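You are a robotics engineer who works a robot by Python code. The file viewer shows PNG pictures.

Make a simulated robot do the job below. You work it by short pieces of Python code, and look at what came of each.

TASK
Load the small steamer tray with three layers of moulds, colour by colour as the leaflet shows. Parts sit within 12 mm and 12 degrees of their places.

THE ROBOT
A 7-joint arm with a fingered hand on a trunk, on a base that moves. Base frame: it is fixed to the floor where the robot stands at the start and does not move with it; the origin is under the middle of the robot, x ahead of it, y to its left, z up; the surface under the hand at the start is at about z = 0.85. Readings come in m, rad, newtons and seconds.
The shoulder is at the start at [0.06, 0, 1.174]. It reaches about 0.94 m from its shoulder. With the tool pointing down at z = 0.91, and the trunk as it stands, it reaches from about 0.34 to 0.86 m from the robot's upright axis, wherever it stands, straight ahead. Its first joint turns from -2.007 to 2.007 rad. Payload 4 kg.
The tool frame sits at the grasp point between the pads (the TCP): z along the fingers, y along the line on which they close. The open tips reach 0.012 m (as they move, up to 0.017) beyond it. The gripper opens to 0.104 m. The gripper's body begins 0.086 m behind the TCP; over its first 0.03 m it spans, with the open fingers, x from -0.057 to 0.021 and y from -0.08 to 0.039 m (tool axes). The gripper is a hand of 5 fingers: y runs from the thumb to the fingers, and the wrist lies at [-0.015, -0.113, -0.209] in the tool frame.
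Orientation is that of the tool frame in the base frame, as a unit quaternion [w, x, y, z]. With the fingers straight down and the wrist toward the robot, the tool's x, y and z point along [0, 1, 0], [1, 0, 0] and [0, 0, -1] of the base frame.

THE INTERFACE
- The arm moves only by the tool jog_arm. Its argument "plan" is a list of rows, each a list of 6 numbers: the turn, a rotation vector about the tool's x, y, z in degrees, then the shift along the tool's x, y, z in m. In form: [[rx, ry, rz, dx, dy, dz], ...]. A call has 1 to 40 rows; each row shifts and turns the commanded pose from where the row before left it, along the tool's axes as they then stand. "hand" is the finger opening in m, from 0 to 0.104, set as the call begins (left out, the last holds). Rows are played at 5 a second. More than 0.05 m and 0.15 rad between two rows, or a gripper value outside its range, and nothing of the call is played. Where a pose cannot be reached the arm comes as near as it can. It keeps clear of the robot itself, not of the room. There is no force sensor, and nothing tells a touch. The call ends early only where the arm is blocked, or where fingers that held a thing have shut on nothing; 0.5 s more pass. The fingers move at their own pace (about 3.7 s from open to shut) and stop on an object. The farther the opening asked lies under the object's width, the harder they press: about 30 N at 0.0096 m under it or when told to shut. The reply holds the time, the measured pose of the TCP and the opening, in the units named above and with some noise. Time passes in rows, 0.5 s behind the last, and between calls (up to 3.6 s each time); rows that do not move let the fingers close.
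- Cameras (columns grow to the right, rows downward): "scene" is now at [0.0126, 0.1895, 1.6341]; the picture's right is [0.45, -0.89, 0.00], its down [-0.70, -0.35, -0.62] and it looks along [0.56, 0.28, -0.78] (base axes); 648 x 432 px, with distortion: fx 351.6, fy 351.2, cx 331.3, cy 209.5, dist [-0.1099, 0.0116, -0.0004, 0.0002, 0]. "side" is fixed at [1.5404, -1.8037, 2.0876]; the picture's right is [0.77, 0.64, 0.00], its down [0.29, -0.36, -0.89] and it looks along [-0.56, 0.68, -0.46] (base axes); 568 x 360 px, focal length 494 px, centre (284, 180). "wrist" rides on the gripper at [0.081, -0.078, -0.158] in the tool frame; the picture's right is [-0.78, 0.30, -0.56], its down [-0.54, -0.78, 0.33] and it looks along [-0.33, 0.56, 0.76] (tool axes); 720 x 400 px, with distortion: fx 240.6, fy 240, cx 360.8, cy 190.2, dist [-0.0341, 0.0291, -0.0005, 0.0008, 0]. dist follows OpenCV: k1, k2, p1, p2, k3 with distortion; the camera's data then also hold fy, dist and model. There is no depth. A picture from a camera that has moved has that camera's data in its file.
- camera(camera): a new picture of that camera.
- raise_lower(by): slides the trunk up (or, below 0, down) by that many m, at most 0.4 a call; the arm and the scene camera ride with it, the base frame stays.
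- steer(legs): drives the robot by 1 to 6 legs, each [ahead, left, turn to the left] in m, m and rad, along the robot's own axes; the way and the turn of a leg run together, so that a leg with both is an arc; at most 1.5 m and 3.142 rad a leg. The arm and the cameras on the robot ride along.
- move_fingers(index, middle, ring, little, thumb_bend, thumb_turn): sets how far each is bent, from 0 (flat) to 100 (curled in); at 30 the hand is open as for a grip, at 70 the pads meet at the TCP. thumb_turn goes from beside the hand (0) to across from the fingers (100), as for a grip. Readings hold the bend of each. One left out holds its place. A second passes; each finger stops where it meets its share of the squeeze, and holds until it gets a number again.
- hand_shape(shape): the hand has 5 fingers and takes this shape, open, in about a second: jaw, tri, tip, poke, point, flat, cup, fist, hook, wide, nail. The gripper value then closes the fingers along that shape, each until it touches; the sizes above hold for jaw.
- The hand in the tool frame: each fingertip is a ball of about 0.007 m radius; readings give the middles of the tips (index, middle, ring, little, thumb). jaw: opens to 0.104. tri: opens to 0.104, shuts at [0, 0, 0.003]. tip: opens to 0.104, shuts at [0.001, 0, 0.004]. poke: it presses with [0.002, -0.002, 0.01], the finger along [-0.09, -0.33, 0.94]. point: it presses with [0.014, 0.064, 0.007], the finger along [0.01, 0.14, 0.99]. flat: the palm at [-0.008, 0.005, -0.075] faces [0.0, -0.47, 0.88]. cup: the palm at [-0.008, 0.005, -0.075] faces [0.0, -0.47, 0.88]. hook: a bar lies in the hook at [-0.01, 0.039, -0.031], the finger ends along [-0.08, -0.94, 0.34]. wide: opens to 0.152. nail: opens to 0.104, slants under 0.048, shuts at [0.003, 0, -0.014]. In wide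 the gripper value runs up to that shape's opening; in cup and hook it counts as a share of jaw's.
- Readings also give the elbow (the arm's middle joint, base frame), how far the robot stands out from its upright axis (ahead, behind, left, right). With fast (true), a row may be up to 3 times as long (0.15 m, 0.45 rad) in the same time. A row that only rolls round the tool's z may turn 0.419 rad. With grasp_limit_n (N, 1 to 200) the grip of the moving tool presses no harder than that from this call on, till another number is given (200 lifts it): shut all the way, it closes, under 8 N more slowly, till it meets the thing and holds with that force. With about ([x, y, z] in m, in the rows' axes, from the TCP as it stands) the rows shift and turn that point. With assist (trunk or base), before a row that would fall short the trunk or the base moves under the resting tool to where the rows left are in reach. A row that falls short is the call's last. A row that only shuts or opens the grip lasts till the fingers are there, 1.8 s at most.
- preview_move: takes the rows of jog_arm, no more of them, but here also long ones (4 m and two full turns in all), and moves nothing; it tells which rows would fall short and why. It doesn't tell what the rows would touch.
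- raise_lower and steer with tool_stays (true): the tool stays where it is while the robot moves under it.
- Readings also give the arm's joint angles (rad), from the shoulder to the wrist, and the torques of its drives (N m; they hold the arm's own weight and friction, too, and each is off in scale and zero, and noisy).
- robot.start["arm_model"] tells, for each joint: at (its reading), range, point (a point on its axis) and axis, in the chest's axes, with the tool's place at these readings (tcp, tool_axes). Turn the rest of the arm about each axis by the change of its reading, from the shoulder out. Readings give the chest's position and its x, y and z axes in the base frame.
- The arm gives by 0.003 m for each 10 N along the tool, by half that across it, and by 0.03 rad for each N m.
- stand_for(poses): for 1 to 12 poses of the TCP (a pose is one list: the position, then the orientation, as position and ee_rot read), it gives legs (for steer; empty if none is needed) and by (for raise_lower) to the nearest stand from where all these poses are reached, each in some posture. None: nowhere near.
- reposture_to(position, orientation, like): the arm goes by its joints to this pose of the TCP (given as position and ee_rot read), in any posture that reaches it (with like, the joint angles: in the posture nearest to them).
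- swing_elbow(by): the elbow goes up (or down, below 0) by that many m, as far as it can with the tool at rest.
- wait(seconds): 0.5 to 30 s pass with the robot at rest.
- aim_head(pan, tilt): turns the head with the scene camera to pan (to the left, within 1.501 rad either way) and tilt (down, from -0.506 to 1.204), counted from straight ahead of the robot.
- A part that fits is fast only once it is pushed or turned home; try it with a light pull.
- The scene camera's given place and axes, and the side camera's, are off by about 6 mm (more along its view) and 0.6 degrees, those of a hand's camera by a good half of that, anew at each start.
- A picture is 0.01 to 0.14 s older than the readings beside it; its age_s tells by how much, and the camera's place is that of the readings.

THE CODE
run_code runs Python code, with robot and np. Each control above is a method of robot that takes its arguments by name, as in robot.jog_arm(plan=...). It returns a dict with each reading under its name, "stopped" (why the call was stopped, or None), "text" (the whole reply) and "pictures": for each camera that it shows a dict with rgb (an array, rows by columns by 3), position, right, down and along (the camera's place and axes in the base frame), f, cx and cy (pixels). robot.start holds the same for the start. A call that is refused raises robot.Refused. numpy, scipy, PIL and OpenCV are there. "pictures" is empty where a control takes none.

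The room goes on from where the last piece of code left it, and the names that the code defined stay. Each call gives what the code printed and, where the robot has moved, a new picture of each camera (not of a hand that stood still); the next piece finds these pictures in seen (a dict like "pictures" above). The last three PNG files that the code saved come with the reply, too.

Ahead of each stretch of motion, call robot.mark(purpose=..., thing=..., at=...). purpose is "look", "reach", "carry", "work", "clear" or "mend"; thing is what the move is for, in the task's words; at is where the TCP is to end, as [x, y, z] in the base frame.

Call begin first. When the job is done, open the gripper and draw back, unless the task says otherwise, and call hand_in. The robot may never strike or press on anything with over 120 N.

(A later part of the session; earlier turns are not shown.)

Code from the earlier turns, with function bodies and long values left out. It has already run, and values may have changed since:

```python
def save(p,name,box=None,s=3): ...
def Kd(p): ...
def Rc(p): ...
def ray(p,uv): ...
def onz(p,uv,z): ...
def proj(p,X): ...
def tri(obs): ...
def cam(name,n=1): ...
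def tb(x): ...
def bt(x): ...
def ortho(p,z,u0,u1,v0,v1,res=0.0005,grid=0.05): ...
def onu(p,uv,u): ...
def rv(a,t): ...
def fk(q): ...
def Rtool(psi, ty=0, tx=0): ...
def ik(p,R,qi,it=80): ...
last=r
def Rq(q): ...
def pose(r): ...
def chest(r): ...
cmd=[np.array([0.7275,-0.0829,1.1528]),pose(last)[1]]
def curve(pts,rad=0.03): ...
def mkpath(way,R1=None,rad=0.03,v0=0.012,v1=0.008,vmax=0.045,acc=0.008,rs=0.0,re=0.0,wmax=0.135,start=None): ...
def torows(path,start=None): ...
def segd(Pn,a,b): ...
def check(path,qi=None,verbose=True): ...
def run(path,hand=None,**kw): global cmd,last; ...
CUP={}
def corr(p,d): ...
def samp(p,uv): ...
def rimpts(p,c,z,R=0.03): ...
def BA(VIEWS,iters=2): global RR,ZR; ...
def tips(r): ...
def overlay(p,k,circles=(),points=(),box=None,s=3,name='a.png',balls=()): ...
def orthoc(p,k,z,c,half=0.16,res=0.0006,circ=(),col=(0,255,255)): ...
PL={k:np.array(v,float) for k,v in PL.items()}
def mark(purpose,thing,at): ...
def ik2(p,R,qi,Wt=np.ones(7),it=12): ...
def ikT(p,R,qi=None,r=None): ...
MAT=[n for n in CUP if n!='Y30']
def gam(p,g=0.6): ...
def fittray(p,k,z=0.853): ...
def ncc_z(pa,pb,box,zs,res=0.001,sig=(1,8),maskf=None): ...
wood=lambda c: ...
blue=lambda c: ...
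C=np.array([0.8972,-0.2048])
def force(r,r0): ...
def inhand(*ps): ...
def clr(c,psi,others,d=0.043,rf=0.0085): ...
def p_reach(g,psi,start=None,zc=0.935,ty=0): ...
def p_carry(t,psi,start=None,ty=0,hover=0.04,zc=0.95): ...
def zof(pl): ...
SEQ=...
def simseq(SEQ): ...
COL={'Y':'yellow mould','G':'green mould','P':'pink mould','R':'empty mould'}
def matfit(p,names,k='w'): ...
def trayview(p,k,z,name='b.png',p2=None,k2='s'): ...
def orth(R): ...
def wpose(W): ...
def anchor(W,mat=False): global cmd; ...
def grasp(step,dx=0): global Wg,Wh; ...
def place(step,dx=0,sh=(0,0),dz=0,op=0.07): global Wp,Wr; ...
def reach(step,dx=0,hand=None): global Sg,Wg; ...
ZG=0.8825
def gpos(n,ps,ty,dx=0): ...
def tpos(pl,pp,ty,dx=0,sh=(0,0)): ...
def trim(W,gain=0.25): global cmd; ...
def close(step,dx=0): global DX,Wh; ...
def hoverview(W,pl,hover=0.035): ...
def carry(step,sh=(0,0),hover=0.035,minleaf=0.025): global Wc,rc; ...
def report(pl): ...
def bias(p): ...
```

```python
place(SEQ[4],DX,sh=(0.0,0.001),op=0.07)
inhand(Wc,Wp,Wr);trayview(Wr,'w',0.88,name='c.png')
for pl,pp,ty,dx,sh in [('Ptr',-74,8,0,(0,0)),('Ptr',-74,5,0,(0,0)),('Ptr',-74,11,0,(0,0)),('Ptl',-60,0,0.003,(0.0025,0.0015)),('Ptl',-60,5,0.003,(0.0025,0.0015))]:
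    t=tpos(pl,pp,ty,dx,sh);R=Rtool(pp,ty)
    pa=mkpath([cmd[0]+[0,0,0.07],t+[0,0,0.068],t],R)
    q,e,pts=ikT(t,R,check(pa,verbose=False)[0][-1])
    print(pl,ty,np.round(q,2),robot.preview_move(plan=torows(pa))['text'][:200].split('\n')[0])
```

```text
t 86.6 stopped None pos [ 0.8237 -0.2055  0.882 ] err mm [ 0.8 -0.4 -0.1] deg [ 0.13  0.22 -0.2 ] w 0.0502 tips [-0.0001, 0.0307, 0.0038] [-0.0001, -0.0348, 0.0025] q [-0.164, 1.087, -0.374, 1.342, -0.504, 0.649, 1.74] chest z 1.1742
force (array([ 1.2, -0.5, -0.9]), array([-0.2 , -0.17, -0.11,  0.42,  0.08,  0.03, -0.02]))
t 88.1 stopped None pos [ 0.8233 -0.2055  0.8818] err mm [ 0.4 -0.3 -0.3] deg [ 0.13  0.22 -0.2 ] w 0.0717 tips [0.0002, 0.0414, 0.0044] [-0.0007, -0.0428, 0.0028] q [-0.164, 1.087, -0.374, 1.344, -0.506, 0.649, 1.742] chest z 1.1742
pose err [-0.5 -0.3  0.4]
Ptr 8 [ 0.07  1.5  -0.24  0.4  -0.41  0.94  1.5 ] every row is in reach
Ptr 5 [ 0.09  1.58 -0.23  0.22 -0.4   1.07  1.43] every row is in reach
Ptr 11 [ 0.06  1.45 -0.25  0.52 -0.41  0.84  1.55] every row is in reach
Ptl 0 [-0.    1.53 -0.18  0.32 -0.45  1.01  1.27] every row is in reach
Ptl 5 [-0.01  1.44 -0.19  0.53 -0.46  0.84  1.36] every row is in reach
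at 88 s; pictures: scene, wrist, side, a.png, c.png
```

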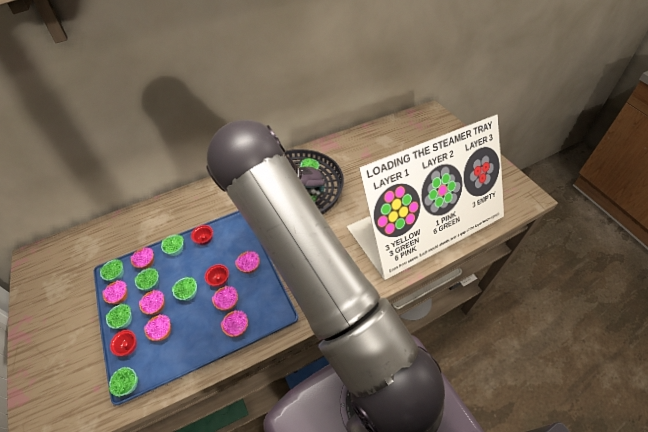

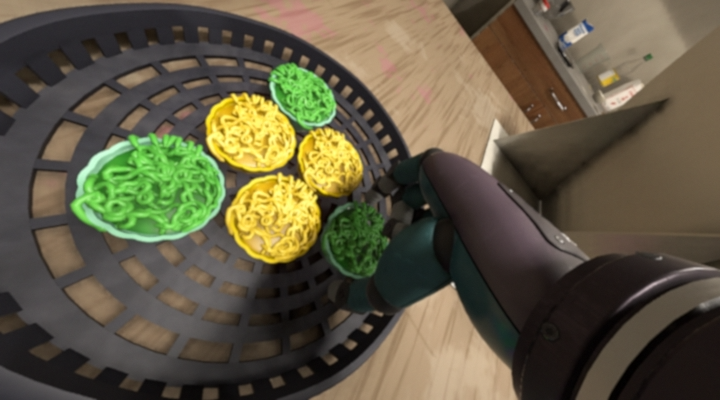

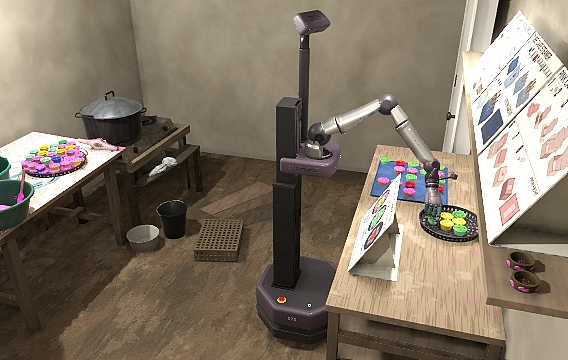

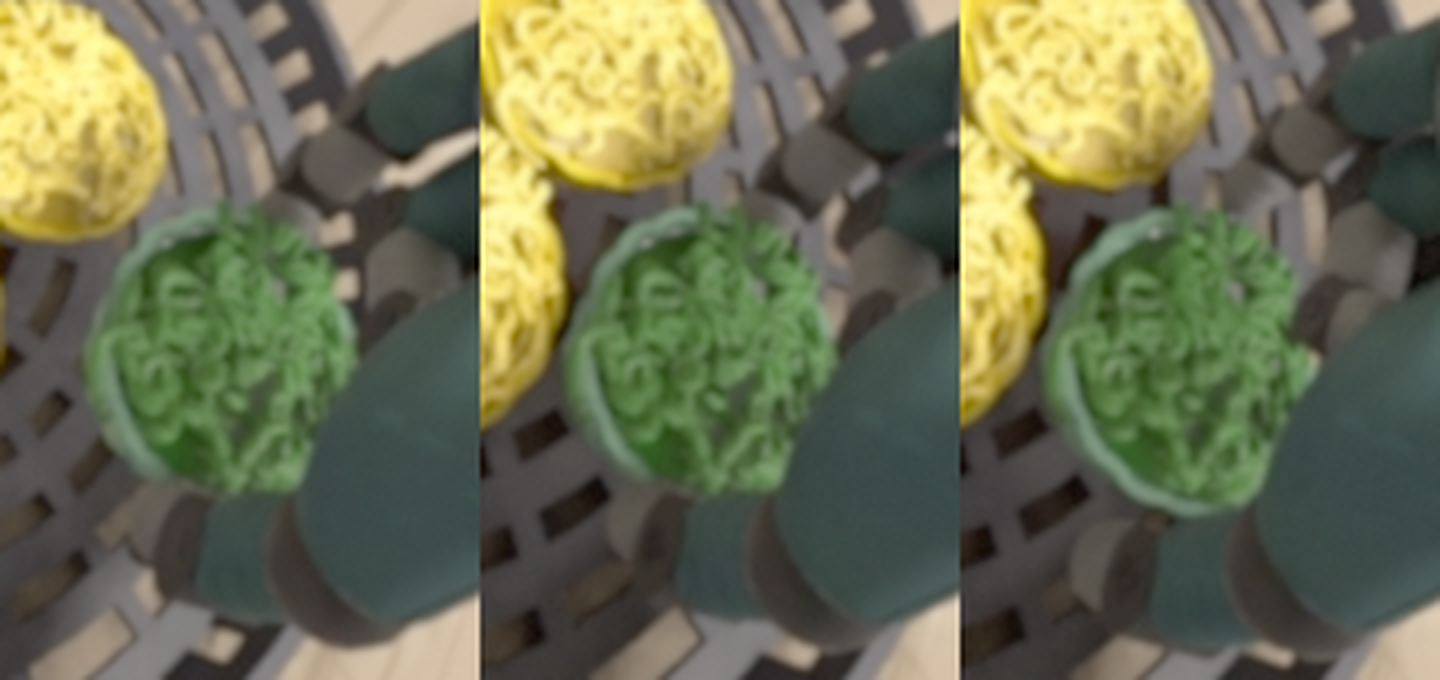

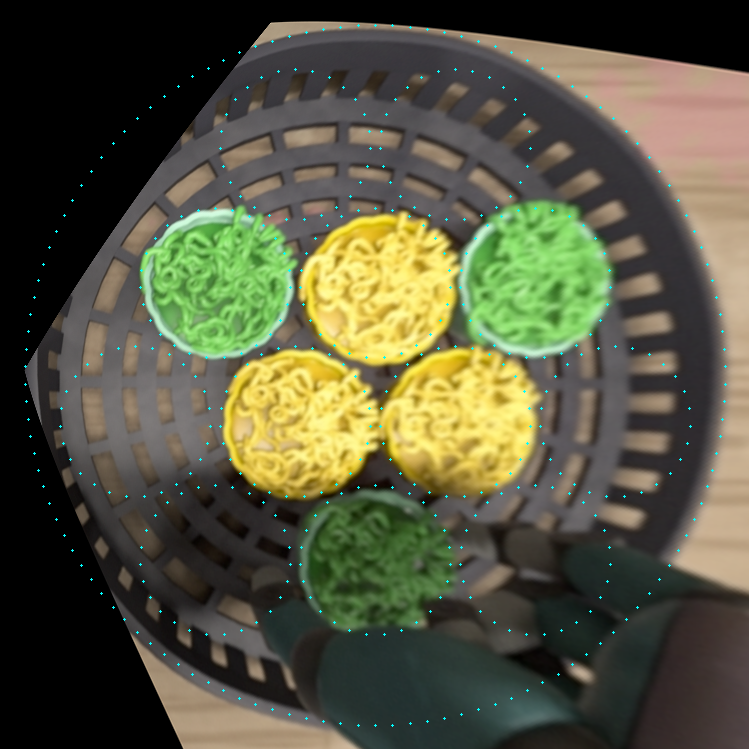

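```python
TRAY={'Yt':C+PL['Yt']+[-0.0018,-0.001],'Yl':C+PL['Yl']+[0,-0.001],'Yr':C+PL['Yr']+[0,-0.001],'Gl':C+PL['Gl']+[0,-0.0005],'Gr':C+PL['Gr']+[0.001,0],'Gb':C+PL['Gb']+[-0.0015,-0.001]}
def clr2(pl,pp,tr,dx=0,sh=(0,0),d=0.042):
    c=C+PL[pl]+sh;R=Rtool(pp);h=c+dx*R[:2,0];out=[]
    oth=[v for k,v in tr.items() if zof(k)==zof(pl) and k!=pl]
    for f,rf in [(h+d*R[:2,1],0.0075),(h-d*R[:2,1],0.0085),(c,0.03)]:
        a=min([np.linalg.norm(f-o)-0.03-rf for o in oth]+[0.05]);b=0.1335-np.linalg.norm(f-C)-rf if zof(pl)<0.89 else 0.05
        out.append((round(a*1e3,1),round(b*1e3,1)))
    return np.array(out).ravel()
def simseq(SEQ):
    st=tuple(cmd);q=ikT(*cmd)[0];mat=list(MAT);tr=dict(TRAY)
    for n,ps,pl,pp,ty in SEQ:
        mat.remove(n);c1=clr(CUP[n],ps,[CUP[m] for m in mat])
        c2=clr2(pl,pp,tr);tr[pl]=C+PL[pl]
        pa=p_reach(np.r_[CUP[n],ZG],ps,start=st,ty=ty);Q,e1,l1=check(pa,q,False)
        t=np.r_[C+PL[pl],zof(pl)]
        pb=p_carry(t,pp,start=pa[-1],ty=ty)+[(t,Rtool(pp,ty))];Q2,e2,l2=check(pb,Q[-1],False);q=Q2[-1];st=pb[-1]
        print(f'{n} {ps} clr {c1*1e3:.0f} e {e1:.3f} q6 {Q[:,5].min():.2f}',np.round(Q[-1],1),f'| {pl} {pp} {ty}',c2[:4],f'e {e2:.3f} leaf {l2:.3f} q6 {Q2[:,5].min():.2f}',np.round(q,1))
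A=[('P20',-65,'Ptr',-85,12),('P41',-60,'Ptl',-60,4),('P33',-40,'Pbr',-34,0),('P23',-40,'Pr',0,-20),('P03',-38,'Pl',12,0),('P31',-80,'Pbl',-120,0)]
simseq(A);print()
B=[('P20',-65,'Ptr',-85,12),('P41',-60,'Ptl',-60,4),('P33',-40,'Pr',-34,-8),('P23',-50,'Pbr',-60,0),('P03',-38,'Pl',12,0),('P31',-80,'Pbl',-120,0)]
simseq(B)
```

```text
P20 -65 clr 8 e 0.000 q6 0.33 [-0.9  1.  -0.6  1.9 -0.6  0.3  2.4] | Ptr -85 12 [21.4  4.9 16.2 35.7] e 0.000 leaf 0.128 q6 0.33 [ 0.1  1.5 -0.3  0.3 -0.4  1.   1.7]
P41 -60 clr 22 e 0.000 q6 0.55 [-1.2  0.8 -0.4  2.1 -0.6  0.6  2.5] | Ptl -60 4 [-2.8 12.5 -3.7 26.2] e 0.000 leaf 0.161 q6 0.55 [-0.   1.4 -0.2  0.6 -0.5  0.8  1.4]
P33 -40 clr 8 e 0.000 q6 0.64 [-1.1  1.  -0.3  1.6 -0.6  0.8  2.1] | Pbr -34 0 [20.8 30.2 13.2  9. ] e 0.000 leaf 0.026 q6 0.07 [ 0.2  1.  -0.2  1.5 -0.9  0.1  1.3]
P23 -40 clr 8 e 0.000 q6 0.07 [-0.9  1.2 -0.1  1.  -0.6  1.3  1.7] | Pr 0 -20 [-2.4 27.2 -3.8 11.5] e 0.000 leaf 0.027 q6 0.10 [ 0.4  1.1  0.   1.3 -1.1  0.1  0.6]
P03 -38 clr 7 e 0.000 q6 0.10 [-0.7  1.3 -0.1  0.8 -0.7  1.   1.7] | Pl 12 0 [ 6.2 18.9 31.2 19.3] e 0.000 leaf 0.065 q6 0.21 [ 0.5  1.1  0.6  1.4 -0.9  0.2  0.3]
P31 -80 clr 37 e 0.000 q6 0.05 [-1.1  1.  -0.6  1.7 -0.   0.9  2.1] | Pbl -120 0 [-2.9 27.2 -3.8 11.5] e 0.000 leaf 0.189 q6 0.85 [-0.3  1.4 -0.7  0.9  0.2  1.4  2.1]

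P20 -65 clr 8 e 0.000 q6 0.33 [-0.9  1.  -0.6  1.9 -0.6  0.3  2.4] | Ptr -85 12 [21.4  4.9 16.2 35.7] e 0.000 leaf 0.128 q6 0.33 [ 0.1  1.5 -0.3  0.3 -0.4  1.   1.7]
P41 -60 clr 22 e 0.000 q6 0.55 [-1.2  0.8 -0.4  2.1 -0.6  0.6  2.5] | Ptl -60 4 [-2.8 12.5 -3.7 26.2] e 0.000 leaf 0.161 q6 0.55 [-0.   1.4 -0.2  0.6 -0.5  0.8  1.4]
P33 -40 clr 8 e 0.000 q6 0.71 [-1.1  1.  -0.2  1.4 -0.6  1.   2. ] | Pr -34 -8 [22.   5.4 14.2 35. ] e 0.000 leaf 0.058 q6 0.34 [ 0.2  1.1 -0.1  1.2 -0.7  0.3  0.9]
P23 -50 clr 15 e 0.000 q6 0.34 [-1.   1.1 -0.3  1.3 -0.5  1.   2.1] | Pbr -60 0 [-2.8 12.5 -5.5 26.2] e 0.000 leaf 0.074 q6 0.36 [-0.   1.1 -0.4  1.4 -0.6  0.4  1.5]
P03 -38 clr 7 e 0.000 q6 0.36 [-0.7  1.3 -0.2  0.8 -0.5  1.   1.7] | Pl 12 0 [ 6.2 18.9 31.2 19.3] e 0.000 leaf 0.067 q6 0.20 [ 0.5  1.1  0.5  1.4 -0.8  0.2  0.2]
P31 -80 clr 37 e 0.000 q6 0.05 [-1.2  1.1 -0.7  1.7  0.1  0.9  2. ] | Pbl -120 0 [-2.9 27.2 -3.8 11.5] e 0.000 leaf 0.189 q6 0.86 [-0.4  1.4 -0.8  0.9  0.2  1.4  2. ]
at 88 s; pictures: none, as the robot has not moved
```

```python
SEQ[5:11]=B;SEQ[5]=('P20',-62,'Ptr',-85,13)
ZG=0.8835;ZP=0.8825
reach(SEQ[5]);report('Gb')
close(SEQ[5]);carry(SEQ[5],sh=(0.0005,-0.002));inhand(Wg,Wh,Wc)
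```

```text
rows 17 ikerr 0.0000 leaf clear 0.140 min|q6| 0.25 max dq 0.10 qend [-0.95  0.97 -0.64  1.95 -0.67  0.25  2.41]
t 91.9 stopped None pos [0.6964 0.0212 0.8817] err mm [ 1.3 -0.2 -1.4] deg [ 0.11  0.01 -0.11] w 0.0717 tips [0.0002, 0.0414, 0.0044] [-0.0007, -0.0428, 0.0028] q [-0.948, 0.969, -0.635, 1.944, -0.663, 0.246, 2.396] chest z 1.1727
matfit (array([1.2, 0.1, 0.1]), 105)
pose err [ 1.2  0.2 -1. ]
t 93.8 stopped None pos [0.6963 0.021  0.8817] err mm [ 1.  -0.4 -1.3] deg [-0.    0.12 -0.12] w 0.0506 tips [-0.0001, 0.0311, 0.0041] [-0.0004, -0.0363, 0.0021] q [-0.948, 0.969, -0.635, 1.944, -0.663, 0.248, 2.396] chest z 1.1727
dx mm 0.4 (array([1.2, 0.2, 0.1]), 89)
rows 18 ikerr 0.0000 leaf clear 0.137 min|q6| 0.25 max dq 0.14 qend [ 0.05  1.46 -0.29  0.4  -0.39  1.03  1.69]
leaf at place 0.126
t 98.6 stopped None pos [ 0.9887 -0.2408  0.9184] err mm [-1.2 -0.8  0.2] deg [-0.04  0.33  0.01] w 0.0503 tips [-0.0001, 0.0311, 0.0041] [-0.0004, -0.0363, 0.0021] q [0.038, 1.435, -0.307, 0.45, -0.372, 1.005, 1.693] chest z 1.1747
pose err [-0.7 -0.   1.2]
at 99 s; pictures: scene, wrist, side, c.png, b.png, a.png
```

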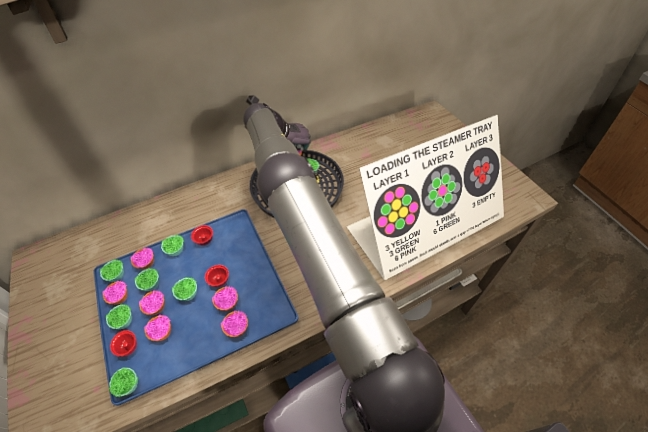

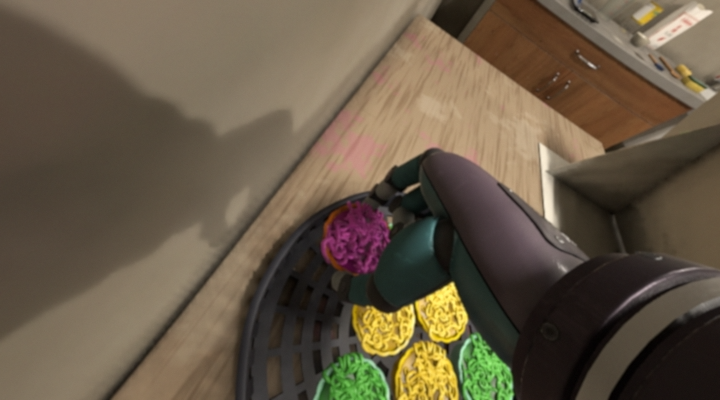

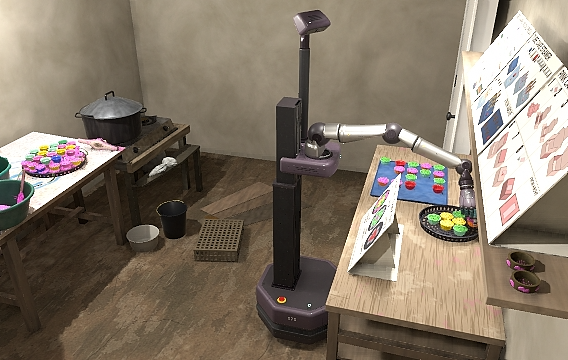

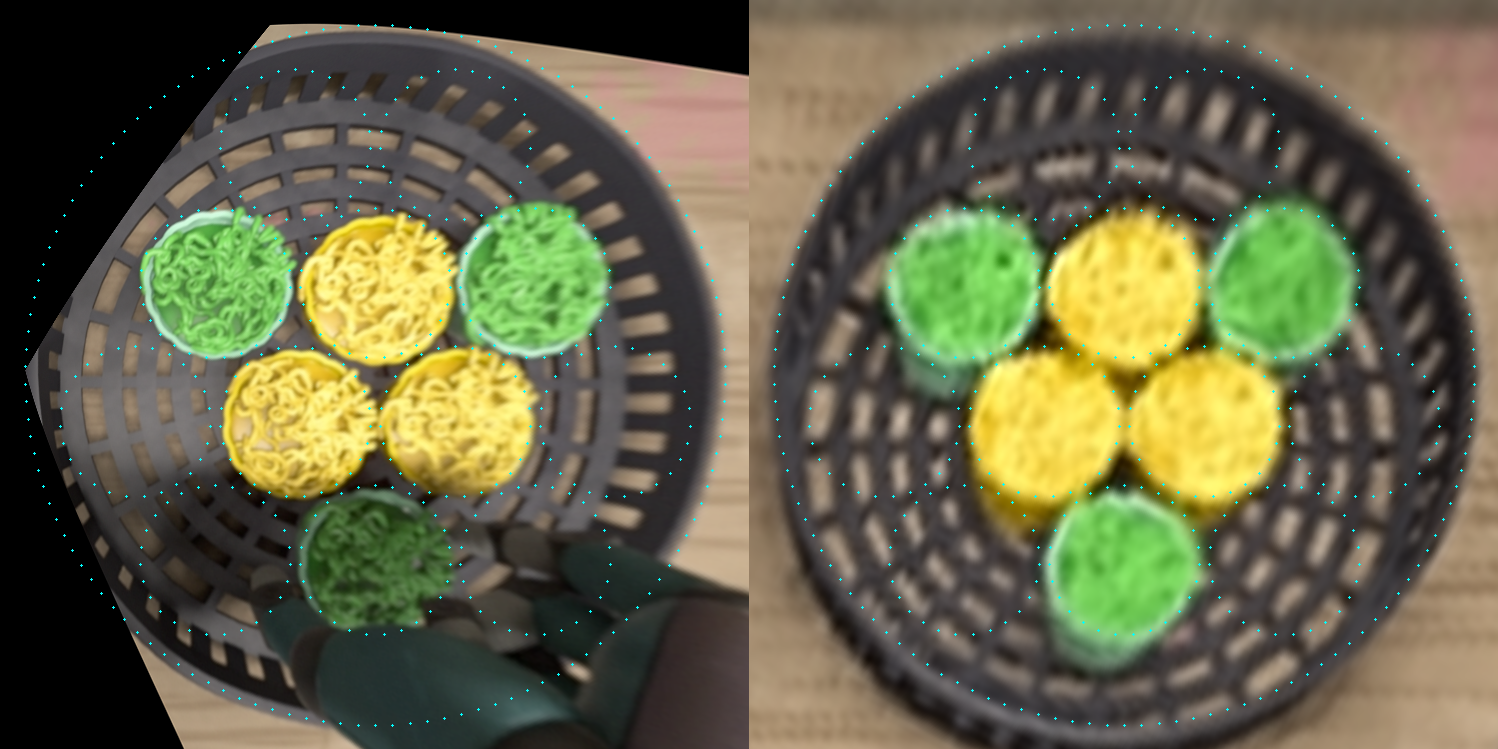

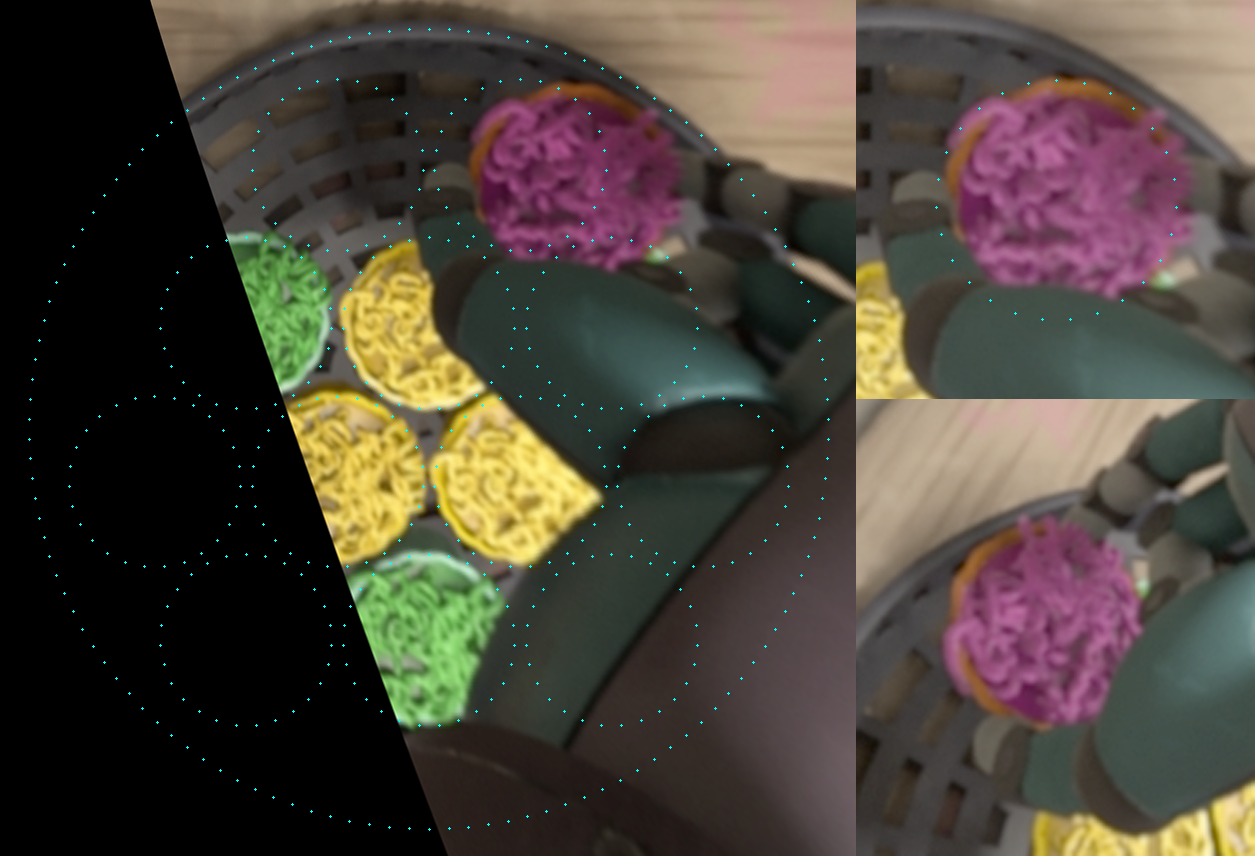

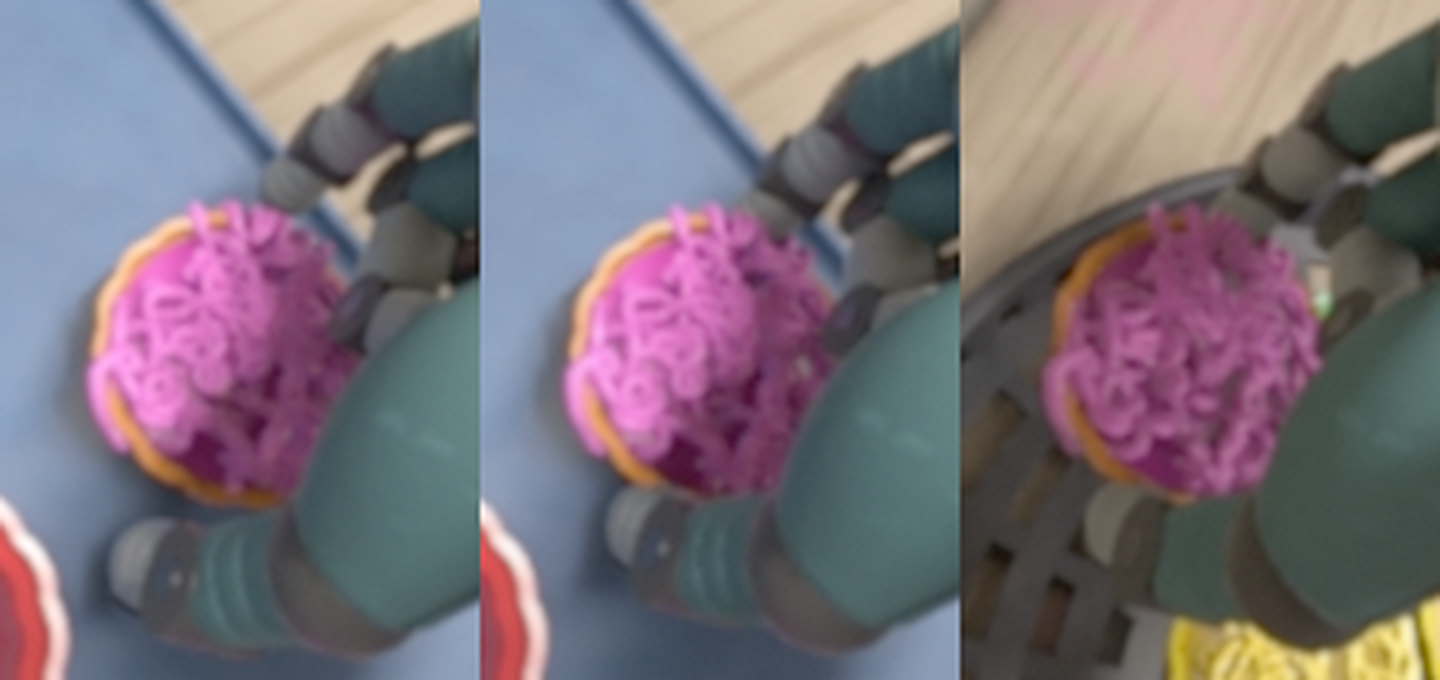

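```python
place(SEQ[5],DX,sh=(0.001,-0.0015),dz=-0.0015,op=0.069)
reach(SEQ[6],dx=0.003);report('Ptr')
```

```text
t 100.1 stopped None pos [ 0.9906 -0.239   0.8797] err mm [ 0.2  0.5 -2. ] deg [-0.09  0.1   0.14] w 0.0503 tips [-0.0001, 0.0311, 0.0041] [-0.0004, -0.0363, 0.0021] q [0.047, 1.531, -0.312, 0.363, -0.37, 1.004, 1.714] chest z 1.1747
force (array([-2. ,  0.9,  1.6]), array([ 0.63,  0.74,  0.49, -0.4 ,  0.05,  0.06, -0.03]))
t 101.6 stopped None pos [ 0.9905 -0.239   0.88  ] err mm [ 0.1  0.4 -1.7] deg [-0.06  0.21  0.03] w 0.0706 tips [-0.0004, 0.0413, 0.0049] [-0.0003, -0.0424, 0.0027] q [0.047, 1.531, -0.312, 0.363, -0.37, 1.004, 1.714] chest z 1.1747
pose err [ 0.5  0.5 -0.7]
rows 24 ikerr 0.0000 leaf clear 0.131 min|q6| 0.56 max dq 0.18 qend [-1.2   0.84 -0.44  2.06 -0.6   0.56  2.5 ]
t 107.5 stopped None pos [0.56   0.1066 0.8829] err mm [1.  1.3 0. ] deg [ 0.16 -0.08 -0.27] w 0.0706 tips [-0.0004, 0.0413, 0.0049] [-0.0003, -0.0424, 0.0027] q [-1.175, 0.826, -0.417, 2.065, -0.632, 0.562, 2.527] chest z 1.1746
matfit (array([ 0.7, -2.1,  0.2]), 119)
pose err [ 0.9 -0.6 -0.1]
at 107 s; pictures: scene, wrist, side, c.png, a.png
```

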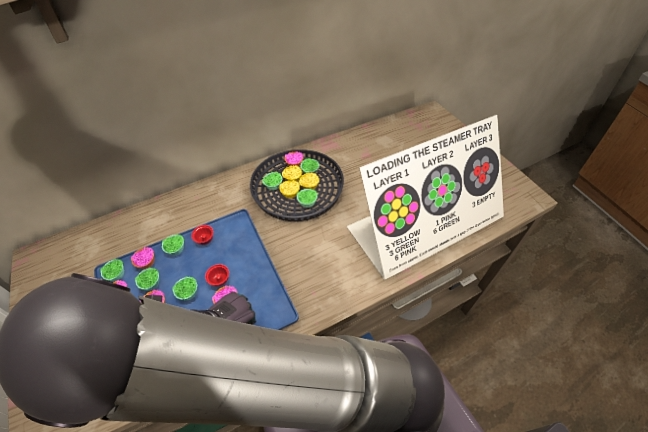

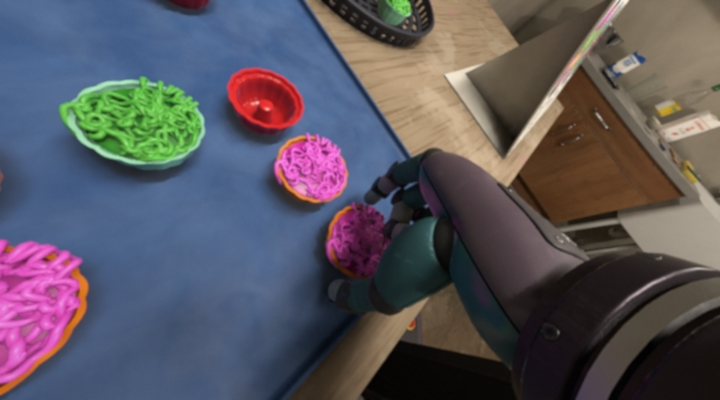

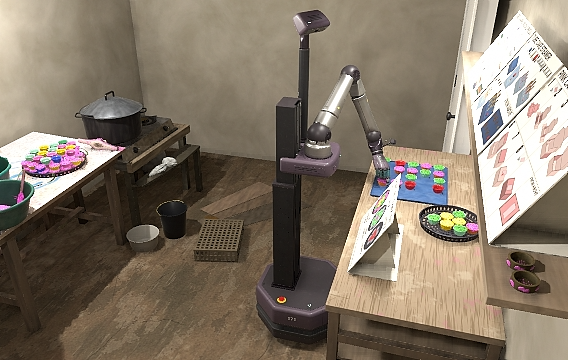

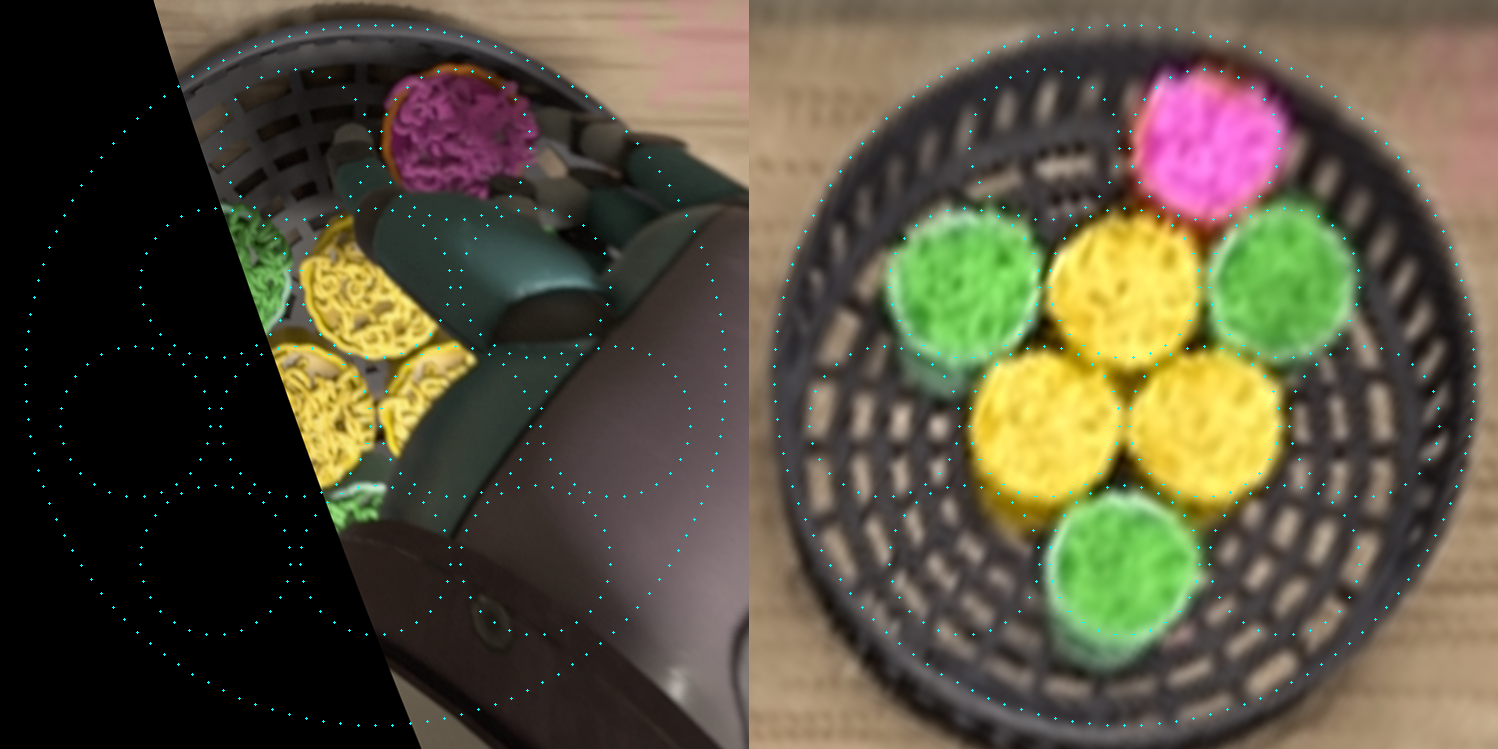

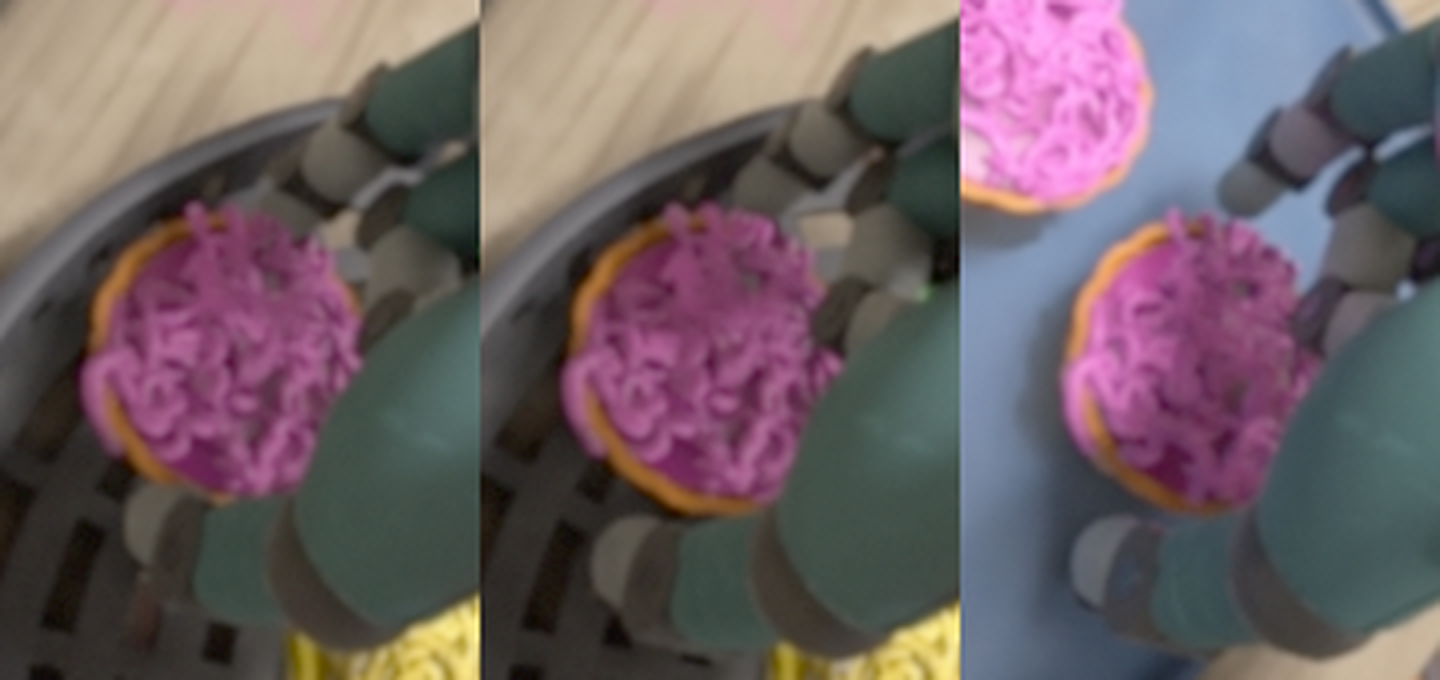

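```python
close(SEQ[6]);SH=(0.002,0.001);print(clr2('Ptl',-60,TRAY,DX,SH,0.04))
carry(SEQ[6],sh=SH);inhand(Wg,Wh,Wc)
```

```text
t 109.1 stopped None pos [0.5592 0.1058 0.8831] err mm [0.1 0.6 0.3] deg [ 0.16 -0.08 -0.27] w 0.0508 tips [-0.0001, 0.032, 0.0041] [0.0002, -0.0339, 0.0032] q [-1.173, 0.829, -0.417, 2.063, -0.632, 0.56, 2.527] chest z 1.1746
dx mm 3.2 (array([-0.5,  0.3,  0.8]), 105)
[ 3.6  8.8  2.1 21.3  5.   3.5]
rows 21 ikerr 0.0000 leaf clear 0.168 min|q6| 0.56 max dq 0.13 qend [ 0.    1.39 -0.16  0.52 -0.47  0.9   1.31]
leaf at place 0.158
t 114.2 stopped None pos [ 0.9948 -0.1726  0.9188] err mm [-0.3 -1.2  0.8] deg [ 0.27  0.04 -0.26] w 0.0506 tips [-0.0001, 0.032, 0.0041] [0.0005, -0.0343, 0.0024] q [-0.003, 1.365, -0.168, 0.552, -0.464, 0.89, 1.323] chest z 1.1739
pose err [-0.2 -0.9  1.9]
at 114 s; pictures: scene, wrist, side, b.png, a.png
```

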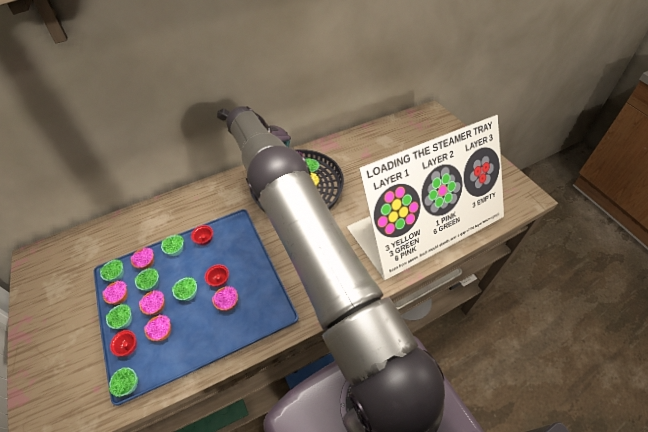

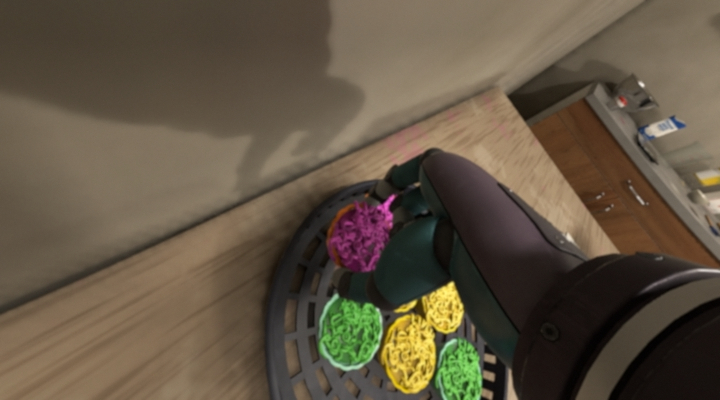

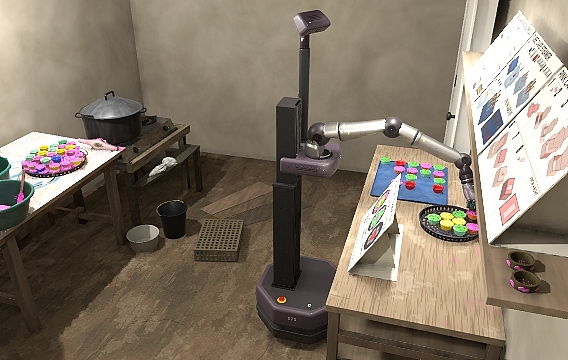

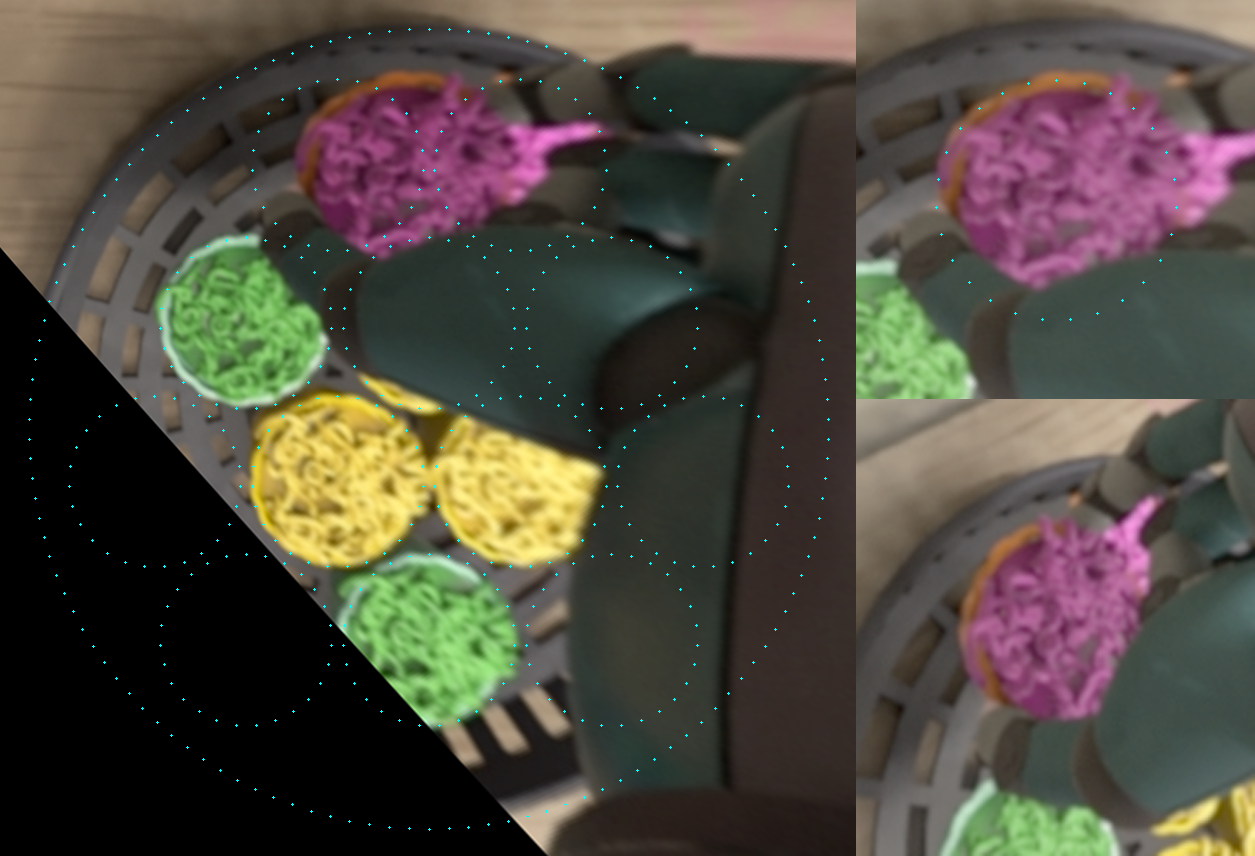

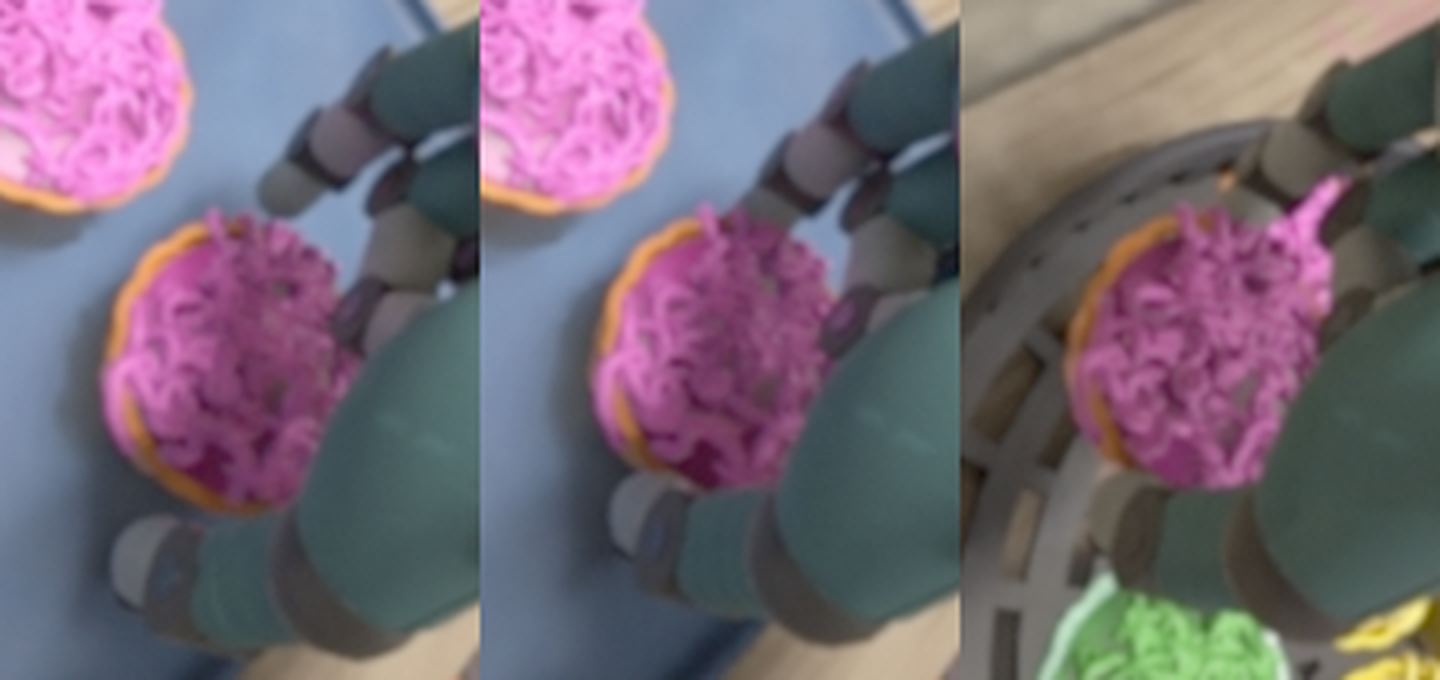

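```python
def place(step,dx=0,sh=(0,0),dz=0,op=0.07,release=True):
    global Wp
    n,ps,pl,pp,ty=step;t=tpos(pl,pp,ty,dx,sh)+[0,0,dz];r0=last
    r=run(mkpath([t],Rtool(pp,ty),v0=0.008,v1=0.003,acc=0.003));F=force(r,r0);print('force',F)
    Wp=cam('wrist',2);TRAY[pl]=C+PL[pl]+sh
    assert r['stopped'] is None and abs(F[1][1])<4, 'unexpected load'
    if release: letgo(step,op)
def letgo(step,op):
    global Wr
    p,R=cmd;mark('clear',COL[step[0][0]],p+[0,0,0.025])
    run([(p,R),(p+[0,0,0.005],R),(p+[0,0,0.014],R),(p+[0,0,0.025],R)],hand=op);Wr=cam('wrist',2);trim(Wr,0.2)
def reach(step,dx=0,hand=None):
    global Wg,Sg
    n,ps,pl,pp,ty=step;g=gpos(n,ps,ty,dx);p0=cmd[0]
    z0=max(0.935,p0[2]+0.025)
    pa=mkpath([[p0[0],p0[1],z0],[g[0],g[1],max(g[2]+0.07,z0-0.025)],g],Rtool(ps,ty),rad=[(z0-p0[2],0.06),(0.07,0.04)],v0=0.01,v1=0.004,rs=0.005,re=0.03,acc=0.005)
    Q,e,l=check(pa);assert e<0.002 and l>0.02
    txt=robot.preview_move(plan=torows(pa))['text'];assert txt.startswith('every row'),txt
    if hand is None and last['gripper_width']<0.068: hand=0.072
    mark('reach',COL[n[0]],g);run(pa,hand=hand)
    Wg=cam('wrist',2);Sg=cam('scene',3);print('matfit',matfit(Wg,MAT));trim(Wg,0.15)
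def zrim(pl): return 0.880+zof(pl)-ZP
def report(pl):
    trayview(Wr,'w',zrim(pl),p2=Sg,name='c.png');inhand(Wp,Wr,Wg)
place(SEQ[6],DX,sh=(0.002,0.0028),dz=-0.0003,op=0.064)
inhand(Wc,Wp,Wr);trayview(Wr,'w',0.88,name='c.png')
```

```text
t 115.6 stopped None pos [ 0.9945 -0.1694  0.8838] err mm [-0.5  0.2  1.1] deg [ 0.27  0.04 -0.26] w 0.0505 tips [-0.0001, 0.032, 0.0041] [0.0008, -0.0343, 0.0028] q [-0.007, 1.44, -0.178, 0.51, -0.466, 0.867, 1.351] chest z 1.1739
force (array([-0.6, -0.1,  0.2]), array([-0.26,  0.04, -0.18, -0.22, -0.02, -0.05,  0.04]))
t 117.5 stopped None pos [ 0.9957 -0.1695  0.908 ] err mm [0.6 0.1 0.3] deg [ 0.27  0.04 -0.26] w 0.0666 tips [0.0002, 0.0388, 0.004] [0.0, -0.0398, 0.0034] q [-0.007, 1.396, -0.176, 0.531, -0.459, 0.885, 1.332] chest z 1.1739
pose err [0.3 0.2 0.8]
at 118 s; pictures: scene, wrist, side, a.png, c.png
```

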